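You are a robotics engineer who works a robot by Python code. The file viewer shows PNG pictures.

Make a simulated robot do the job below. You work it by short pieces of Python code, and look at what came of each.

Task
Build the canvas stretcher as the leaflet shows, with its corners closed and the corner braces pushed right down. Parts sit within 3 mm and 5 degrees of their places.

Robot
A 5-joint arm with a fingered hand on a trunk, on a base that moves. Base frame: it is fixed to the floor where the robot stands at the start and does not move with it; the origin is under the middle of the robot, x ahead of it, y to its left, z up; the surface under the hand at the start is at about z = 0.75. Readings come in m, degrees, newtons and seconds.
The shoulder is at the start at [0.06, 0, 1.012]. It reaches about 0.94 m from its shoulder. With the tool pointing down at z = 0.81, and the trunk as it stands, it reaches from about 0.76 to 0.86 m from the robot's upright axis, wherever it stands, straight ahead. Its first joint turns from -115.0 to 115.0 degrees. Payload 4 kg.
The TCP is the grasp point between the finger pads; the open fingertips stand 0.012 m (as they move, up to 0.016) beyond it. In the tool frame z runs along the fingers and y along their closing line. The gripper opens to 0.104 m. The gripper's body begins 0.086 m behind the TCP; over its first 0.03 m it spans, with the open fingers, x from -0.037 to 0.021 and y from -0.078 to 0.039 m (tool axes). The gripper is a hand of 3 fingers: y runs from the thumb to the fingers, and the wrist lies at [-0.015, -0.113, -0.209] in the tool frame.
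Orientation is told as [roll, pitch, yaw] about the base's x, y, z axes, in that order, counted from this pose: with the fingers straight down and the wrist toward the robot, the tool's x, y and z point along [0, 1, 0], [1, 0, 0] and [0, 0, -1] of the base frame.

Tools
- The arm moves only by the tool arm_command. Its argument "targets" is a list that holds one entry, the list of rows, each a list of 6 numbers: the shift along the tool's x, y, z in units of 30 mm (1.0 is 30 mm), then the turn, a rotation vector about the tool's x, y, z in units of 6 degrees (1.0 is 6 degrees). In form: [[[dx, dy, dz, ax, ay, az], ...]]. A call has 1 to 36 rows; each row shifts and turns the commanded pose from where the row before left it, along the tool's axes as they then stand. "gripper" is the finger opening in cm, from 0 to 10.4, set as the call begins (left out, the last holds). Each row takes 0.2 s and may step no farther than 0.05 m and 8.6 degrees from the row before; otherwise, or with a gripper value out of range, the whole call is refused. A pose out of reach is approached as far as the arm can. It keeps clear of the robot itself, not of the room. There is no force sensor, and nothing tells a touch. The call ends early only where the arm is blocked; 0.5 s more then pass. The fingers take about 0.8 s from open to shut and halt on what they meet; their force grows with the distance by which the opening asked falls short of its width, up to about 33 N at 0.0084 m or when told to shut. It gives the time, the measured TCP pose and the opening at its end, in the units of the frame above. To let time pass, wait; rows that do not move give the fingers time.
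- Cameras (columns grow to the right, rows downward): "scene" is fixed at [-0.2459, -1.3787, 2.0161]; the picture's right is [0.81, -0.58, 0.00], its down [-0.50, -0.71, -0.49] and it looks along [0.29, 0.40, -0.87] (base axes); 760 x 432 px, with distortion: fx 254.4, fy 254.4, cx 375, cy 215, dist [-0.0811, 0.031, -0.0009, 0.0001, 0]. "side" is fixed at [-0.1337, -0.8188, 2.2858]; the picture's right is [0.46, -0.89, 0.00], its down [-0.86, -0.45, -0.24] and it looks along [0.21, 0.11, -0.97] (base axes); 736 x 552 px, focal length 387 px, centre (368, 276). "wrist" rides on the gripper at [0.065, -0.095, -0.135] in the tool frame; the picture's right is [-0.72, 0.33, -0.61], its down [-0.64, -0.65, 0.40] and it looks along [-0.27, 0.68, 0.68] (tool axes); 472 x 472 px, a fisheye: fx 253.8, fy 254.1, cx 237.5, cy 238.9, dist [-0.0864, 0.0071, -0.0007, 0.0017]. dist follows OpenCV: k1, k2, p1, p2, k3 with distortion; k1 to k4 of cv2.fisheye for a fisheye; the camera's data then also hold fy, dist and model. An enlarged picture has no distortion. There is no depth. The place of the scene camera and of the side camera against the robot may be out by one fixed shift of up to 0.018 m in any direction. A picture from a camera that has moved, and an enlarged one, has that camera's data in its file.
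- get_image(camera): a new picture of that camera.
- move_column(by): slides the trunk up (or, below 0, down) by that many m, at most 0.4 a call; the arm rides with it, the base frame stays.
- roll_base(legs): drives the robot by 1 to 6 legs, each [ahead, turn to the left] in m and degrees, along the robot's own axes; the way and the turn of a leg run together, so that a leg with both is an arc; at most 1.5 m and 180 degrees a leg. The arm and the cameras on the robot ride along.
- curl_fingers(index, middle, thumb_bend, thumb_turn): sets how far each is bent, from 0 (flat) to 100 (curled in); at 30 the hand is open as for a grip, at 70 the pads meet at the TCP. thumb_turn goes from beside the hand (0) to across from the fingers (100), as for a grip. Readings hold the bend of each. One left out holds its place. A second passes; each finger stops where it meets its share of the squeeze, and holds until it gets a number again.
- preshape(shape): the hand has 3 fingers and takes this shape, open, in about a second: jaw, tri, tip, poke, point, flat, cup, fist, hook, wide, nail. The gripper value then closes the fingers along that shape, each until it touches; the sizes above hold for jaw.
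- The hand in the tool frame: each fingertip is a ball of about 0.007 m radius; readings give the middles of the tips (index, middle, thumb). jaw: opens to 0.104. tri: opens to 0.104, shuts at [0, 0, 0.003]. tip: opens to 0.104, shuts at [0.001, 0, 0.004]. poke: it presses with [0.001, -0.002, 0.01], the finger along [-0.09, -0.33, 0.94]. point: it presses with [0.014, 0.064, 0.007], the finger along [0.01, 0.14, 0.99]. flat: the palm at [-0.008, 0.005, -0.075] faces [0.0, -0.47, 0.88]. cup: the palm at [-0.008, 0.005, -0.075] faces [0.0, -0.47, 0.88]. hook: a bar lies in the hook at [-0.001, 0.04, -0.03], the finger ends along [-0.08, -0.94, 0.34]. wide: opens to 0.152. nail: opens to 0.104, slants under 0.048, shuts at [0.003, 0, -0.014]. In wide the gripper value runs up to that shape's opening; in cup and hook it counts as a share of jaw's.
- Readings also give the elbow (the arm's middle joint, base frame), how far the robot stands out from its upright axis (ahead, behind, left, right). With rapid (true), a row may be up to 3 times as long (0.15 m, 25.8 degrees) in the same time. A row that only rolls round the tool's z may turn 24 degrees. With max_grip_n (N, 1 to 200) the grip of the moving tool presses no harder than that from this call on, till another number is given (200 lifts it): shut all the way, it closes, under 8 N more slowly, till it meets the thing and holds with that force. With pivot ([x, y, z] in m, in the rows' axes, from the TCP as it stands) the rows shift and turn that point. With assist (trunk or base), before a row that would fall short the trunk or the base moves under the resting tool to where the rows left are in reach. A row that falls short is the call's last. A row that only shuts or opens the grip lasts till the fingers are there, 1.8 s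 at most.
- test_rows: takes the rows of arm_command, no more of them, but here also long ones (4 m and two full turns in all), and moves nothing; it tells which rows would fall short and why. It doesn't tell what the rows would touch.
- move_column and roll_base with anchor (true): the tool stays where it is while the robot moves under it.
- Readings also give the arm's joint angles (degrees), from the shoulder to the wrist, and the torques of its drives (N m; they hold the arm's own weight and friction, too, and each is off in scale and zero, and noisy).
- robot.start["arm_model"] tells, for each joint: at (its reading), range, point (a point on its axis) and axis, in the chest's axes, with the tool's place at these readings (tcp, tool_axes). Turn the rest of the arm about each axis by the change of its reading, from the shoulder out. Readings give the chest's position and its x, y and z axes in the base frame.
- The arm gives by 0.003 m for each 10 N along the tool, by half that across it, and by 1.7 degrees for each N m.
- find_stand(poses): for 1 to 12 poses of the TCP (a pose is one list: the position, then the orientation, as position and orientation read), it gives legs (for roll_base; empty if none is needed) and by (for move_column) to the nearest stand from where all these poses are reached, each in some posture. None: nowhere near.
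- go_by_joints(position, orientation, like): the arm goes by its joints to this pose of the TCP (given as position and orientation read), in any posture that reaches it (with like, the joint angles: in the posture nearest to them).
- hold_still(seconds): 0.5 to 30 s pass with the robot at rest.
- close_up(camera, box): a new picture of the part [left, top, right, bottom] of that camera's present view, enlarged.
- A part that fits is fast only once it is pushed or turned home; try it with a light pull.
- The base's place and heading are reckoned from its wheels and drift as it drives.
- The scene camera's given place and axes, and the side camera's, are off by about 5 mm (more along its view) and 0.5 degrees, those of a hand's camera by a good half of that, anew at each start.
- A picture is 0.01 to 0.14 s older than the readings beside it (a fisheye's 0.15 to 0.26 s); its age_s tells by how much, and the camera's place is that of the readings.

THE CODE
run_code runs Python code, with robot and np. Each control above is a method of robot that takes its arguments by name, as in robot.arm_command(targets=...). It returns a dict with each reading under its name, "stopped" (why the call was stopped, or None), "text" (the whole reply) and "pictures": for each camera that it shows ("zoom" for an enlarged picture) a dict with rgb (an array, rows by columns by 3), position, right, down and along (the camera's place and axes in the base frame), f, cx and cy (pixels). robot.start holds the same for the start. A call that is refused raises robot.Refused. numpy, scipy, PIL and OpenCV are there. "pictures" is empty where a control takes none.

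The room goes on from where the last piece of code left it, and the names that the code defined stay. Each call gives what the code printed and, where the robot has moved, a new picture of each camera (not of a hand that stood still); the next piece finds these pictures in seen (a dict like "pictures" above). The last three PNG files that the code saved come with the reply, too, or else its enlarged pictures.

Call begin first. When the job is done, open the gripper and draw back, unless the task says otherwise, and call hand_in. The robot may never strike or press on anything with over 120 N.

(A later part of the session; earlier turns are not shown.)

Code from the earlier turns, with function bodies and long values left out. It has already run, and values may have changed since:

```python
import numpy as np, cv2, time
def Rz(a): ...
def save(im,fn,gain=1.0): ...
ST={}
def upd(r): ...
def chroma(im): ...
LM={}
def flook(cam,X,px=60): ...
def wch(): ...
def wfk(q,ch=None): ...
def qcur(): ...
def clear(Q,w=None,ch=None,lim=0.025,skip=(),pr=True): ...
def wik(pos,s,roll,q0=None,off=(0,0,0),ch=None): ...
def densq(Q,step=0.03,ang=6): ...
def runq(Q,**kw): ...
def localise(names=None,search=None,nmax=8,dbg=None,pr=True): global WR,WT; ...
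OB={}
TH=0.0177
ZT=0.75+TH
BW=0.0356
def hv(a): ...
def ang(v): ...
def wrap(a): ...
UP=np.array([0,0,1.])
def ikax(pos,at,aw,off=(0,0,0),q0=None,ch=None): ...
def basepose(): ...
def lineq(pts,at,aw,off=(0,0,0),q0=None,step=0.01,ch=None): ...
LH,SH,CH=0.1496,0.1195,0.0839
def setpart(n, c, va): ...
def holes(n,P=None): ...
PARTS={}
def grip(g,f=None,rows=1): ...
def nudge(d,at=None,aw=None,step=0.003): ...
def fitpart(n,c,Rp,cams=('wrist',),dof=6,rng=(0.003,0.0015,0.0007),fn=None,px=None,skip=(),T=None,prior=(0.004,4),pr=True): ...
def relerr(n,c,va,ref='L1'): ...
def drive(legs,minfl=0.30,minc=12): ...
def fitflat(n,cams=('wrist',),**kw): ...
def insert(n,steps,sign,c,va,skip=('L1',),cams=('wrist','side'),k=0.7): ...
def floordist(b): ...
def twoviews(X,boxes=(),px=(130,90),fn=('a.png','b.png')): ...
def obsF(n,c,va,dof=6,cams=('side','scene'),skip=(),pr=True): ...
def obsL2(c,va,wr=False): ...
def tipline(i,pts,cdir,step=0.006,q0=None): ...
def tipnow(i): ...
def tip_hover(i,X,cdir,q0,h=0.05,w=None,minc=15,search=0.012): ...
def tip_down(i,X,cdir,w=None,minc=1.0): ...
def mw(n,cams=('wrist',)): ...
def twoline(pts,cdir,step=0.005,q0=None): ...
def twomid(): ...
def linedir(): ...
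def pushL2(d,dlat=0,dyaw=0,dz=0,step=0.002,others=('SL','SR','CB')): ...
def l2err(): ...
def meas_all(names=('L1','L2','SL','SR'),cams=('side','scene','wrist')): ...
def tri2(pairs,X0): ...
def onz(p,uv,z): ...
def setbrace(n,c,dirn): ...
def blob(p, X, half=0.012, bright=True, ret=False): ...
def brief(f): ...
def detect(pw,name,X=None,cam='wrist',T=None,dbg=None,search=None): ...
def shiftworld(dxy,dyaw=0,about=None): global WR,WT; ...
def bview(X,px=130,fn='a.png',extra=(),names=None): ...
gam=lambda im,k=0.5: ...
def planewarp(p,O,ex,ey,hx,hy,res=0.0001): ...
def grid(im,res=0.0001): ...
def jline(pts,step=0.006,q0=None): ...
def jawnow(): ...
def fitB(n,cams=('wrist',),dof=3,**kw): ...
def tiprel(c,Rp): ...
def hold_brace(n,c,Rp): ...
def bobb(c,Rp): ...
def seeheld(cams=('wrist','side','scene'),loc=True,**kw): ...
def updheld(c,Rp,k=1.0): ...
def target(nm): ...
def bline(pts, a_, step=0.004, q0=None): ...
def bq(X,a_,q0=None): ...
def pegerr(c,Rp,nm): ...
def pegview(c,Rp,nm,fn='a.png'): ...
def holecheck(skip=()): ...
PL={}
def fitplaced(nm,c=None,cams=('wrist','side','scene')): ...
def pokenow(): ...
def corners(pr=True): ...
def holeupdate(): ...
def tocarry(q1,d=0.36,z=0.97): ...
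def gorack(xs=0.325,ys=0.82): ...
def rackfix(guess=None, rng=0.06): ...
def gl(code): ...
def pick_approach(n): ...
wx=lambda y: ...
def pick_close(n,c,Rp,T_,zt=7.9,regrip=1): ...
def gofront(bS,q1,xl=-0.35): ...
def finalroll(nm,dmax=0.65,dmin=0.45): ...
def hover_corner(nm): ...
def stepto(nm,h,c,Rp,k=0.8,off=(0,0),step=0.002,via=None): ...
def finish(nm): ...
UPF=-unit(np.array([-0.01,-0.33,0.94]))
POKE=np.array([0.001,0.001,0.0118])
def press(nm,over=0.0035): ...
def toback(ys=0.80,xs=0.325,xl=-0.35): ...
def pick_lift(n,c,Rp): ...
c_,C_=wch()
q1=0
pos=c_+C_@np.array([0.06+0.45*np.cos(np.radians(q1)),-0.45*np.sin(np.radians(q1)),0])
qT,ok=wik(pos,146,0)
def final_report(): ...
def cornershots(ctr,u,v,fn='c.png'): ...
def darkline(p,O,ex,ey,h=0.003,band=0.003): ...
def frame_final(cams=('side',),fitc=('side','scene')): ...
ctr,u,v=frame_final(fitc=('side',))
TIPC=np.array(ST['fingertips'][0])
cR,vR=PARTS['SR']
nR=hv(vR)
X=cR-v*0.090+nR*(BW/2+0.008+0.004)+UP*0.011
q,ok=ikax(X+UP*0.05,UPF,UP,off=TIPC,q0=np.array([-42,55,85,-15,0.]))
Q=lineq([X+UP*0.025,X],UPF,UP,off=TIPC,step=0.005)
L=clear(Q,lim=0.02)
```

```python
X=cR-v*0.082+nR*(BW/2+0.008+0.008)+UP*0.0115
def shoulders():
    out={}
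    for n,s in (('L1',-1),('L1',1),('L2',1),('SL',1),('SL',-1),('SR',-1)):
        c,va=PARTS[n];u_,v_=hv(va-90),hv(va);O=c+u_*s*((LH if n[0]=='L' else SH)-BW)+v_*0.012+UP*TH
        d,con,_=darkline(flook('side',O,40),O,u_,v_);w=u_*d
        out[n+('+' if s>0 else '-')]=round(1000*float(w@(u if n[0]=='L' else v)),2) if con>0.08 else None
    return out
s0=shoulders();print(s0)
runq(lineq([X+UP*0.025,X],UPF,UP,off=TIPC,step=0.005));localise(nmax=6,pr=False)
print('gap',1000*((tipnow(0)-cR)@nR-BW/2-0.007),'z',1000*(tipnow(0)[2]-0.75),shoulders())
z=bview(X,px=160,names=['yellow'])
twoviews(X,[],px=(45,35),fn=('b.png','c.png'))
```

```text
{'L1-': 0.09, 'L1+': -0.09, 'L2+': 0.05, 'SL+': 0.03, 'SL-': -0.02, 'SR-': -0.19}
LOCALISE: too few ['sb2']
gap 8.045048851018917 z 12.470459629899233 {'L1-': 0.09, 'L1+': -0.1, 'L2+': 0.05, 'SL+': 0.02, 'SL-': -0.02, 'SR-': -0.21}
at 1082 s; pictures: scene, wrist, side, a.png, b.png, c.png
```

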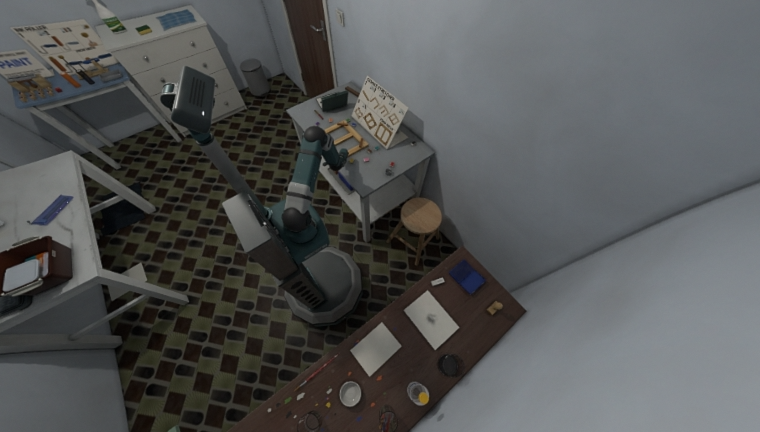

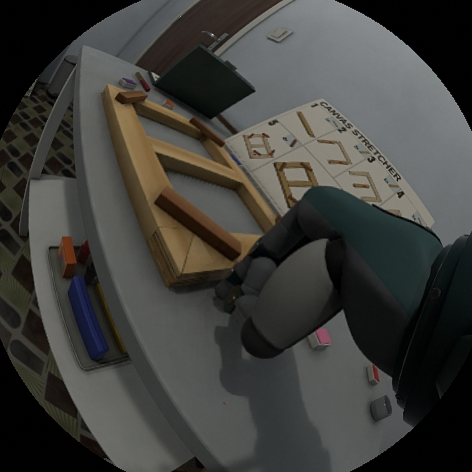

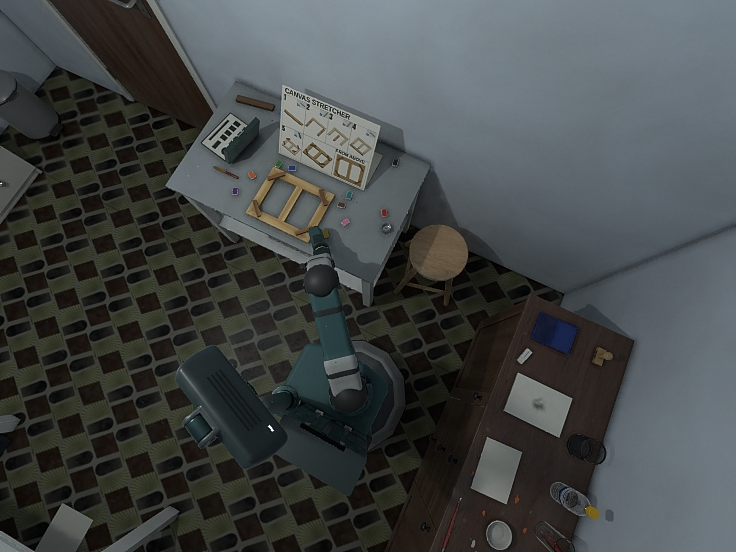

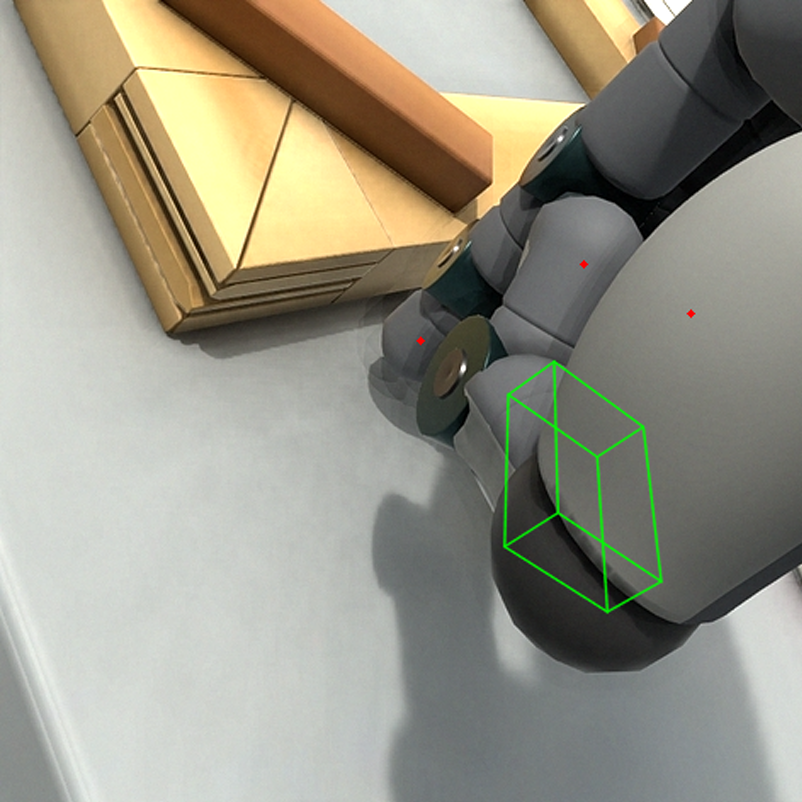

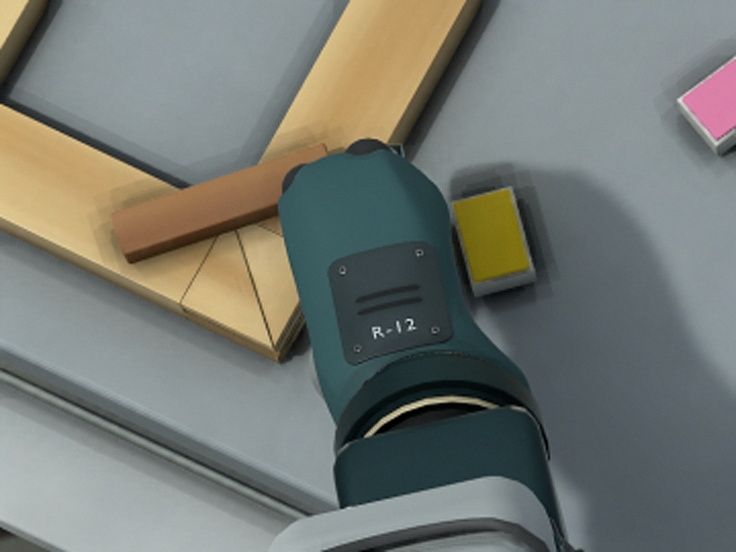

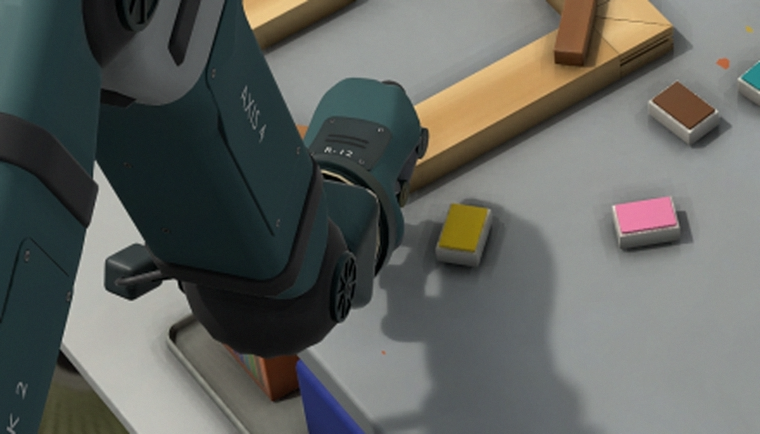

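```python
nudge(-nR*0.004+UP*-0.0015);print(shoulders())
for k in range(10):
    nudge(-nR*0.0009);s=shoulders();print(k,s)
    if s['L2+'] is None or s['L2+']<-0.6 or abs(s['L1-']-s0['L1-'])>0.4: break
nudge(nR*0.005)
runq(lineq([tipnow(0)+UP*0.03,tipnow(0)+UP*0.08],UPF,UP,off=TIPC,step=0.008))
c_,C_=wch();q1=35;pos=c_+C_@np.array([0.06+0.42*np.cos(np.radians(q1)),-0.42*np.sin(np.radians(q1)),0]);pos[2]=1.05
qT2,ok=wik(pos,146,0);assert ok
Q=densq([qcur(),qT,qT2],step=0.03,ang=7);L=clear(Q,lim=0.04);assert not L or L[0][0]>20;print(wfk(qT2)[0]);runq(densq([qcur(),qT],step=0.03,ang=7))
ctr,u,v=frame_final(fitc=('side',))
twoviews(ctr+UP*0.01,[],px=(100,75));cornershots(ctr,u,v)
```

```text
{'L1-': 0.09, 'L1+': -0.09, 'L2+': 0.05, 'SL+': 0.02, 'SL-': -0.02, 'SR-': -0.19}
0 {'L1-': 0.08, 'L1+': -0.09, 'L2+': 0.05, 'SL+': 0.02, 'SL-': -0.02, 'SR-': -0.19}
1 {'L1-': 0.09, 'L1+': -0.09, 'L2+': 0.05, 'SL+': 0.03, 'SL-': -0.02, 'SR-': -0.19}
2 {'L1-': 0.08, 'L1+': -0.09, 'L2+': 0.05, 'SL+': 0.02, 'SL-': -0.02, 'SR-': -0.21}
3 {'L1-': 0.08, 'L1+': -0.09, 'L2+': 0.05, 'SL+': 0.03, 'SL-': -0.02, 'SR-': -0.19}
4 {'L1-': 0.09, 'L1+': -0.09, 'L2+': 0.05, 'SL+': 0.02, 'SL-': -0.02, 'SR-': -0.21}
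5 {'L1-': 0.08, 'L1+': -0.12, 'L2+': -1.53, 'SL+': 0.07, 'SL-': 0.08, 'SR-': -0.02}
clear: []
[ 0.1288 -1.0424  1.05  ]
  L1 shoulders [ 0.04 -0.14] [ 0.4269 -0.2088] 1.05
  SL shoulders [0.03 0.02] [ 0.3219 -0.0784] 91.1
  SR shoulders [-0.06 -0.37] [ 0.3275 -0.3422] -89.09
  L2 shoulders [1.65 1.6 ] [ 0.2225 -0.2122] -178.82
  SL gap 0.62  lat(+right) centre -0.32 tip -0.44 tail -0.20  yaw 0.06
  SR gap -0.22  lat(+right) centre -0.38 tip -0.09 tail -0.66  yaw -0.14
  CB gap -0.01  lat(+right) centre -0.22 tip -0.29 tail -0.16  yaw 0.05
  L2 gap 0.48  lat(+right) centre -0.34 tip -0.34 tail -0.34  yaw 0.13
  FL short bar out 0.38, long bar out 0.62
  FR short bar out -0.22, long bar out -0.22
  NL short bar out -0.08, long bar out 0.08
  NR short bar out -0.20, long bar out 0.48
at 1093 s; pictures: scene, wrist, side, a.png, b.png, c.png
```

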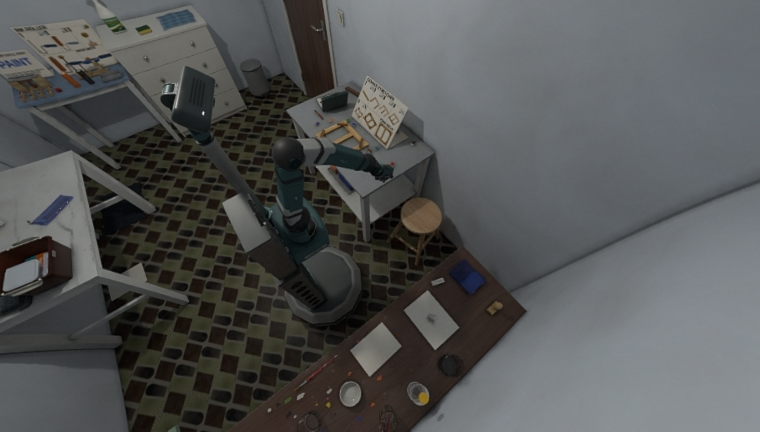

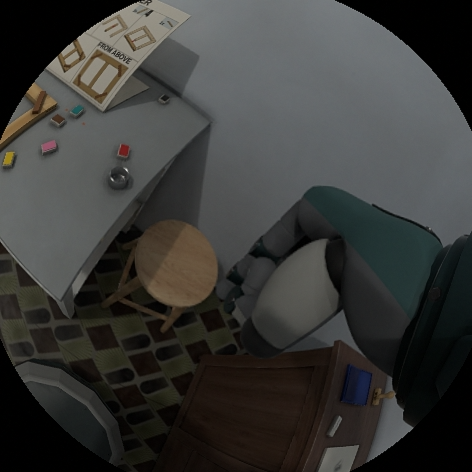

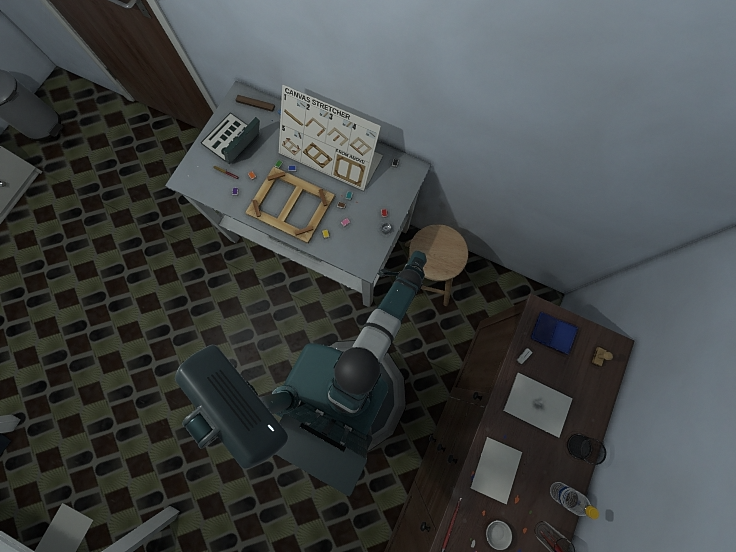

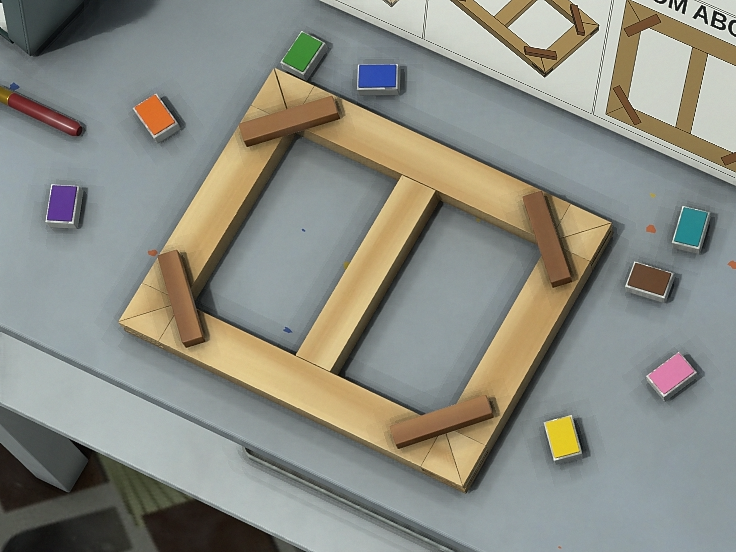

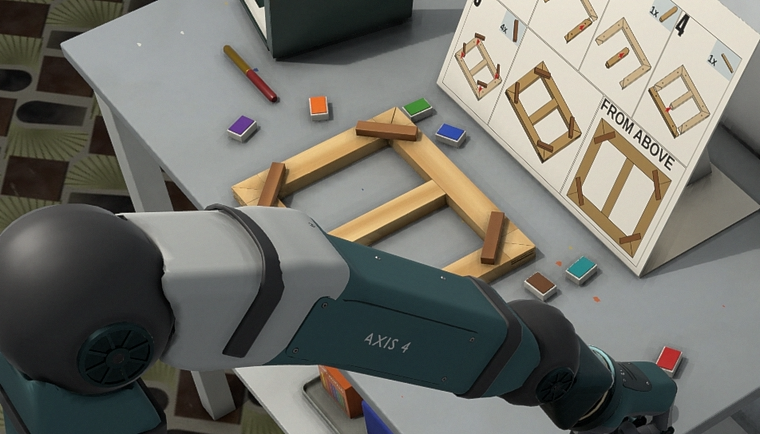

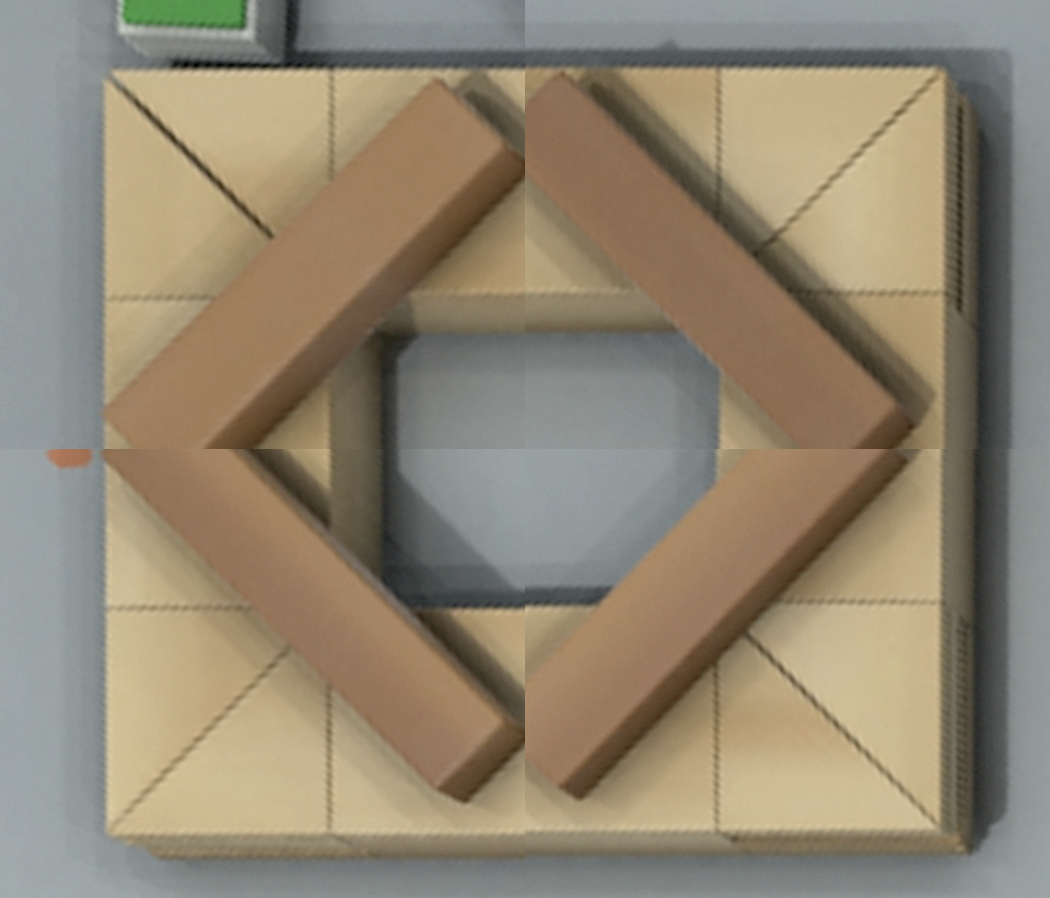

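```python
print(ST['stands out'],basepose())
upd(robot.preshape(shape='jaw'));grip(10.4)
drive([[-0.12,0],[0,40],[0.12,0],[0,50],[0.5,0]])
print(basepose())
upd(robot.hold_still(seconds=2))
ctr,u,v=frame_final(cams=('side',),fitc=('side','scene'))
c1,va1=PARTS['L1']
for nm,(su,sv) in dict(FL=(-1,1),FR=(1,1),NL=(-1,-1),NR=(1,-1)).items():
    c0_=ctr+u*su*0.11305+v*sv*0.083;c0_[2]=ZT
    c,Rp,T=fitpart('B1',c0_,Rz(ang(PL[nm][1][:,0])),('side','scene'),dof=6,pr=False)
    d=c-c0_;print('  brace',nm,'off (right,away) %.2f %.2f height %.2f yaw %.2f tilt %.1f'%(1000*d@u,1000*d@v,1000*d[2],wrap(2*(ang(Rp[:,0])-va1-45*su*sv))/2,np.degrees(np.arccos(Rp[2,2]))))
for k,Lm in LM.items():
    if Lm['kind']=='pan':
        p_=flook('side',Lm['X'],40);im=planewarp(p_,Lm['X'],hv(0),hv(90),0.03,0.03,0.0002);ch_=chroma(im);col=np.array(Lm['col'])/sum(Lm['col'])
        dd=np.linalg.norm(ch_-ch_[150,150],axis=2)<0.035;_,lab=cv2.connectedComponents(dd.astype(np.uint8));m=lab==lab[150,150];yy,xx=np.nonzero(m);print('  pan',k,'off mm',round((xx.mean()-150)*0.2,1),round((150-yy.mean())*0.2,1))
twoviews(ctr+UP*0.01,[],px=(100,70))
p_=flook('side',np.array([0.46,-0.17,0.76]),290);save(np.clip(p_['rgb']*1.5,0,255).astype(np.uint8),'c.png')
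```

```text
[0.558, 0.286, 0.326, 0.326] [-0.2757 -0.8022  0.1018]
grip 0.1025 [[0.0056, 0.0547, 0.0037], [-0.011, 0.0577, 0.004], [0.0001, -0.0605, 0.0023]] [32.0, 31.0, 30.0, 97.0]
end [-0.3048 -0.2251 90.1018] floor {} arm []
odometry [-0.2926 -0.2188 88.399 ] taken [-0.2987 -0.2219 89.2504]
[-0.2987 -0.2219 89.2504]
  L1 shoulders [-0.03 -0.18] [ 0.4267 -0.2087] 1.06
  SL shoulders [-0.19 -0.2 ] [ 0.3217 -0.0781] 91.16
  SR shoulders [0.36 0.  ] [ 0.3274 -0.3422] -89.13
  L2 shoulders [0.14 0.09] [ 0.222  -0.2121] -178.83
  SL gap 0.59  lat(+right) centre -0.49 tip -0.70 tail -0.28  yaw 0.10
  SR gap -0.22  lat(+right) centre -0.32 tip 0.07 tail -0.71  yaw -0.19
  CB gap -0.00  lat(+right) centre -0.02 tip -0.09 tail 0.06  yaw 0.05
  L2 gap 0.70  lat(+right) centre -0.38 tip -0.38 tail -0.38  yaw 0.11
  FL short bar out 0.60, long bar out 0.59
  FR short bar out -0.11, long bar out -0.22
  NL short bar out -0.01, long bar out 0.29
  NR short bar out -0.15, long bar out 0.74
  brace FL off (right,away) -0.60 -0.24 height 0.12 yaw 0.22 tilt 1.6
  brace FR off (right,away) 0.39 0.23 height 0.35 yaw 0.22 tilt 1.7
  brace NL off (right,away) -0.81 -0.40 height -0.80 yaw 0.02 tilt 2.9
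  brace NR off (right,away) -0.58 -0.17 height -0.34 yaw 0.94 tilt 0.1
  pan green off mm -0.3 -0.1
  pan blue off mm -0.2 -0.2
  pan orange off mm -0.1 0.0
  pan purple off mm 0.0 0.0
  pan teal off mm -0.2 -0.0
  pan brown off mm -0.1 -0.1
  pan pink off mm -0.0 0.0
  pan yellow off mm 0.0 -0.0
  pan red off mm -0.2 0.1
at 1105 s; pictures: scene, wrist, side, a.png, b.png, c.png
```

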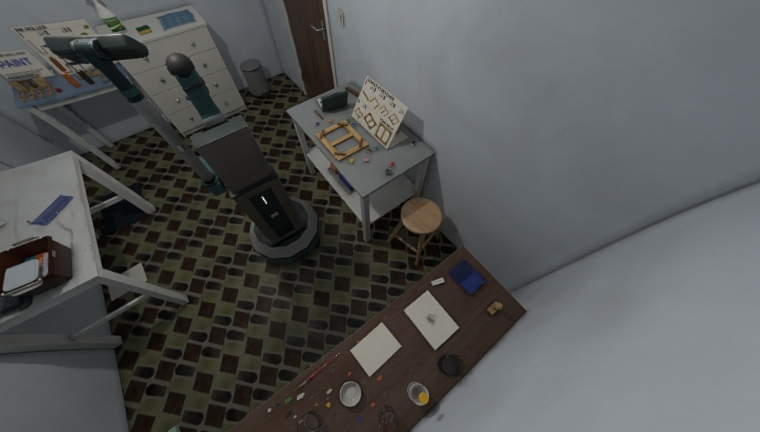

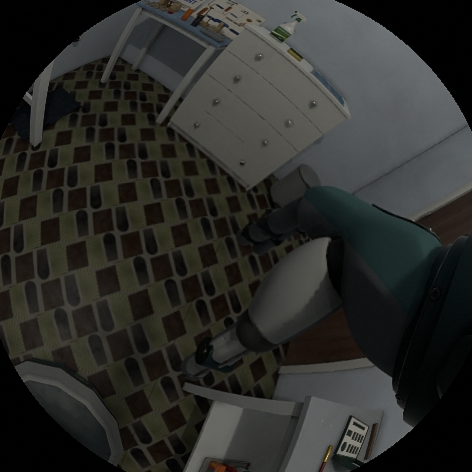

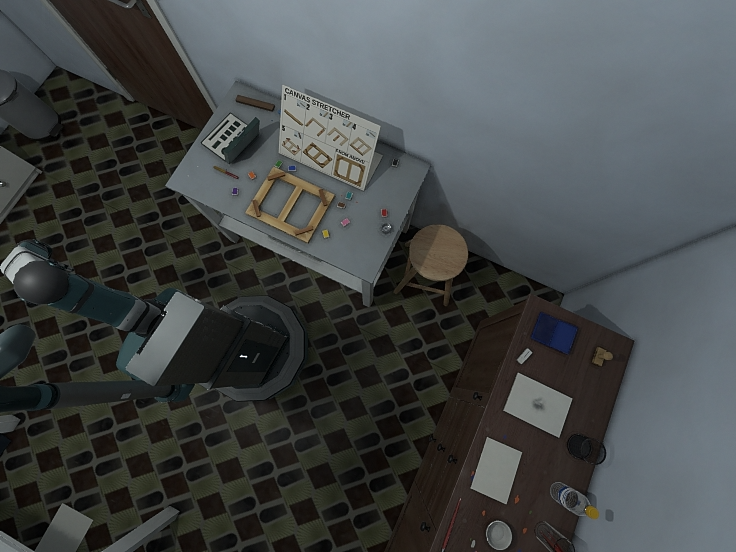

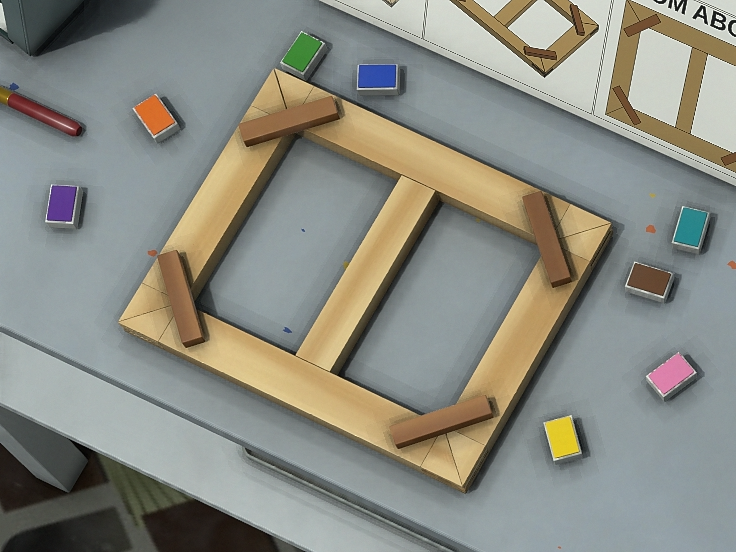

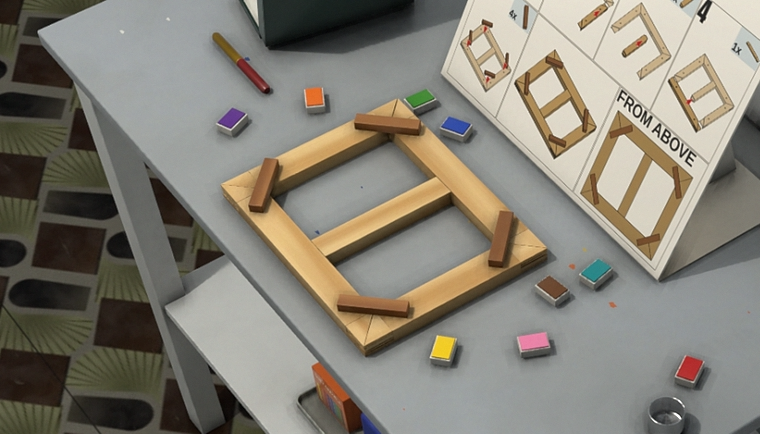

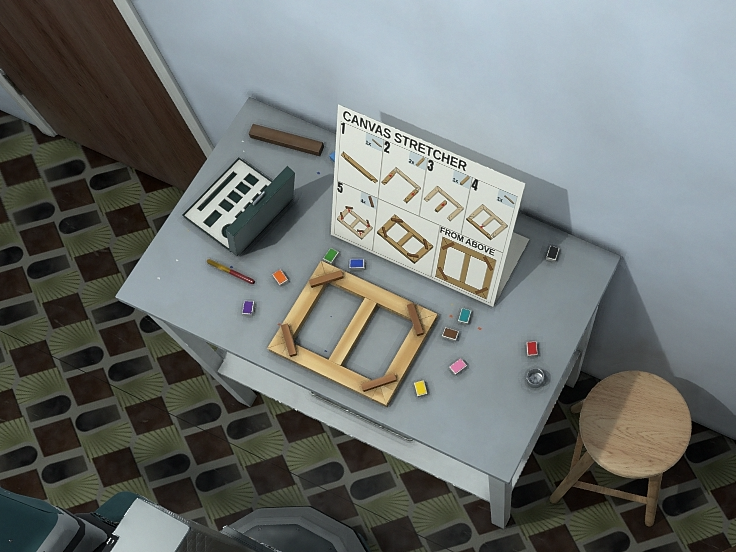

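```python
from PIL import Image
r = robot.hold_still(seconds=0.5)
print(r["text"])
a = robot.get_image(camera="side")
b = robot.get_image(camera="scene")
Image.fromarray(a["pictures"]["side"]["rgb"]).save("last_side.png")
Image.fromarray(b["pictures"]["scene"]["rgb"]).save("last_scene.png")
```

```text
clock: 1105.5
position: [-0.2646, 0.2549, 1.0007]
orientation: [-0.1, 3.2, 89.9]
gripper_width: 0.1025
shape: jaw
bend: [32.0, 31.0, 30.0, 97.0]
fingertips: [[0.0056, 0.0547, 0.0037], [-0.011, 0.0577, 0.004], [0.0001, -0.0605, 0.0023]]
joint angles: [2.0, 5.4, 0.0, 128.8, 0.0, 12.0, -0.2]
joint torques: [-0.04, -9.33, 0.68, -5.24, 0.29, -0.6, 0.09]
elbow: [-0.2511, -0.1262, 1.4366]
trunk travel left (down, up): [-0.615, 0.375]
robot x, y, heading: [-0.2497, -0.2544, 91.8]
stands out: [0.59, 0.286, 0.326, 0.326]
chest position: [-0.2497, -0.2566, 1.1017]
chest axes: [[-0.0308, 0.9995, 0.0], [-0.9995, -0.0308, -0.0001], [-0.0001, 0.0, 1.0]]
at 1106 s; pictures: scene, wrist, side, last_side.png, last_scene.png
```

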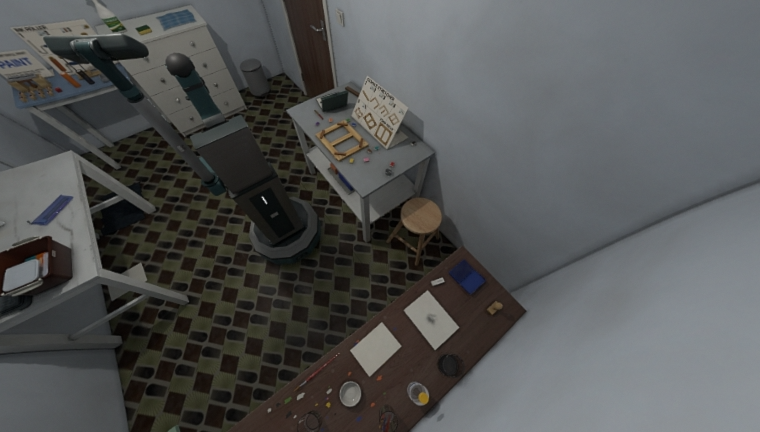

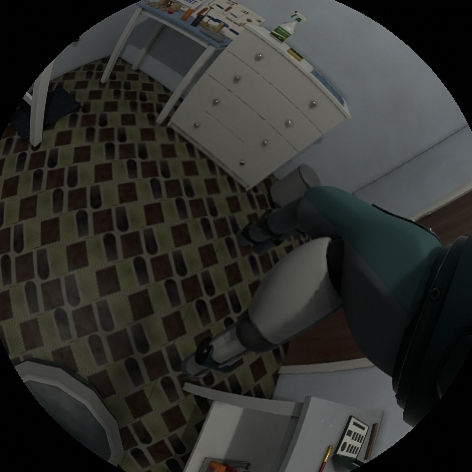

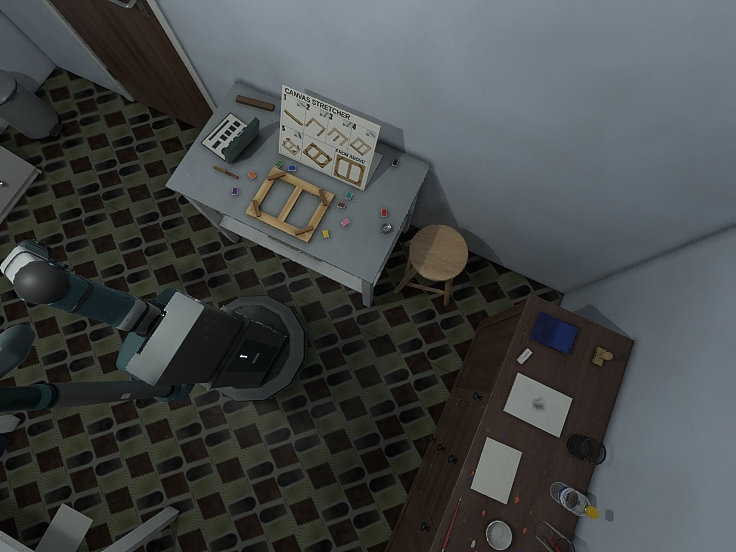

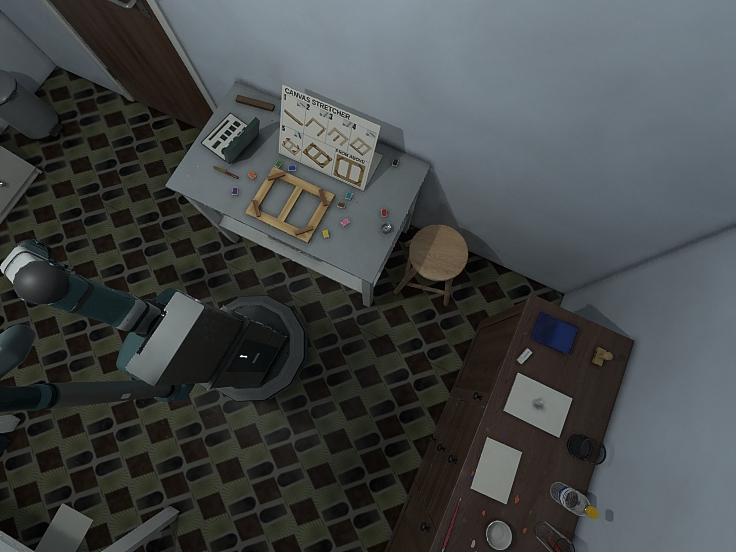

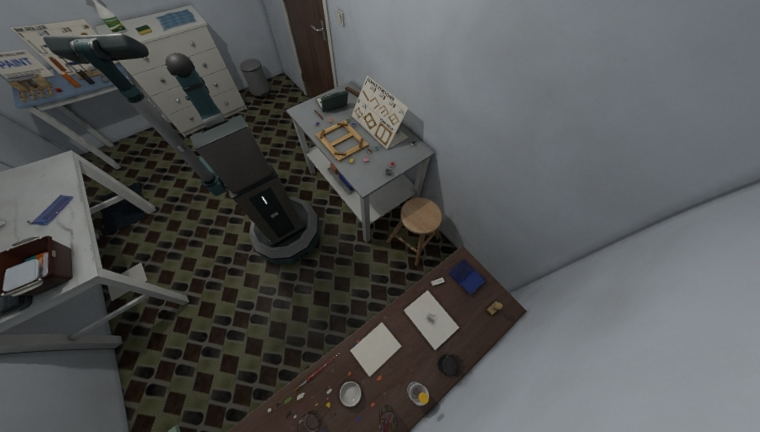

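```python
z = robot.close_up(camera="side", box=[225, 80, 405, 255])
Image.fromarray(z["pictures"]["zoom"]["rgb"]).save("last_z1.png")
z = robot.close_up(camera="side", box=[238, 158, 344, 250])
Image.fromarray(z["pictures"]["zoom"]["rgb"]).save("last_z2.png")
```

```text
at 1106 s; pictures: last_z1.png, last_z2.png
```

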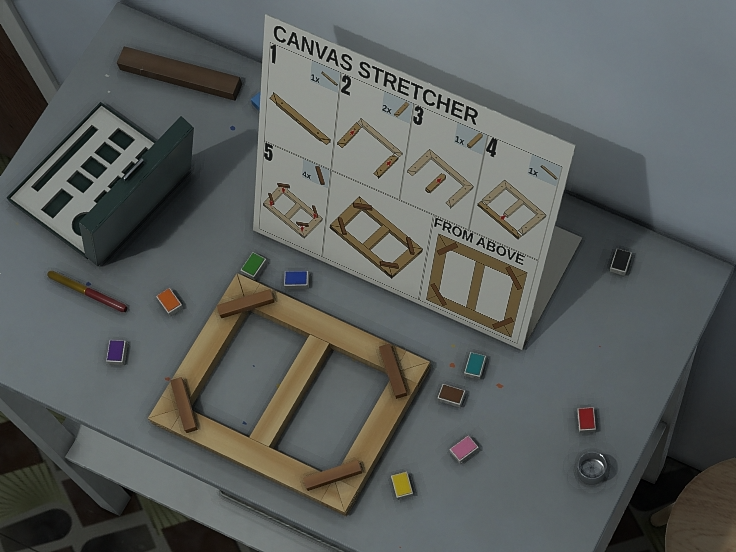

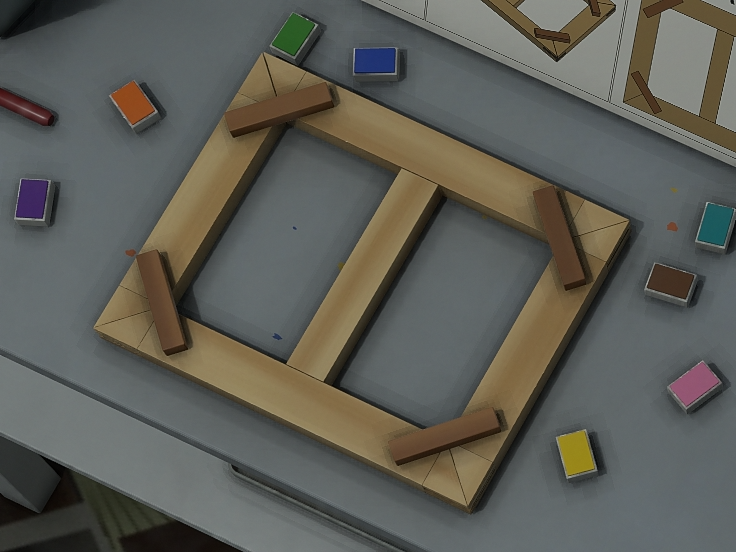

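Request:
hand_in()

```text
Handed in.
```

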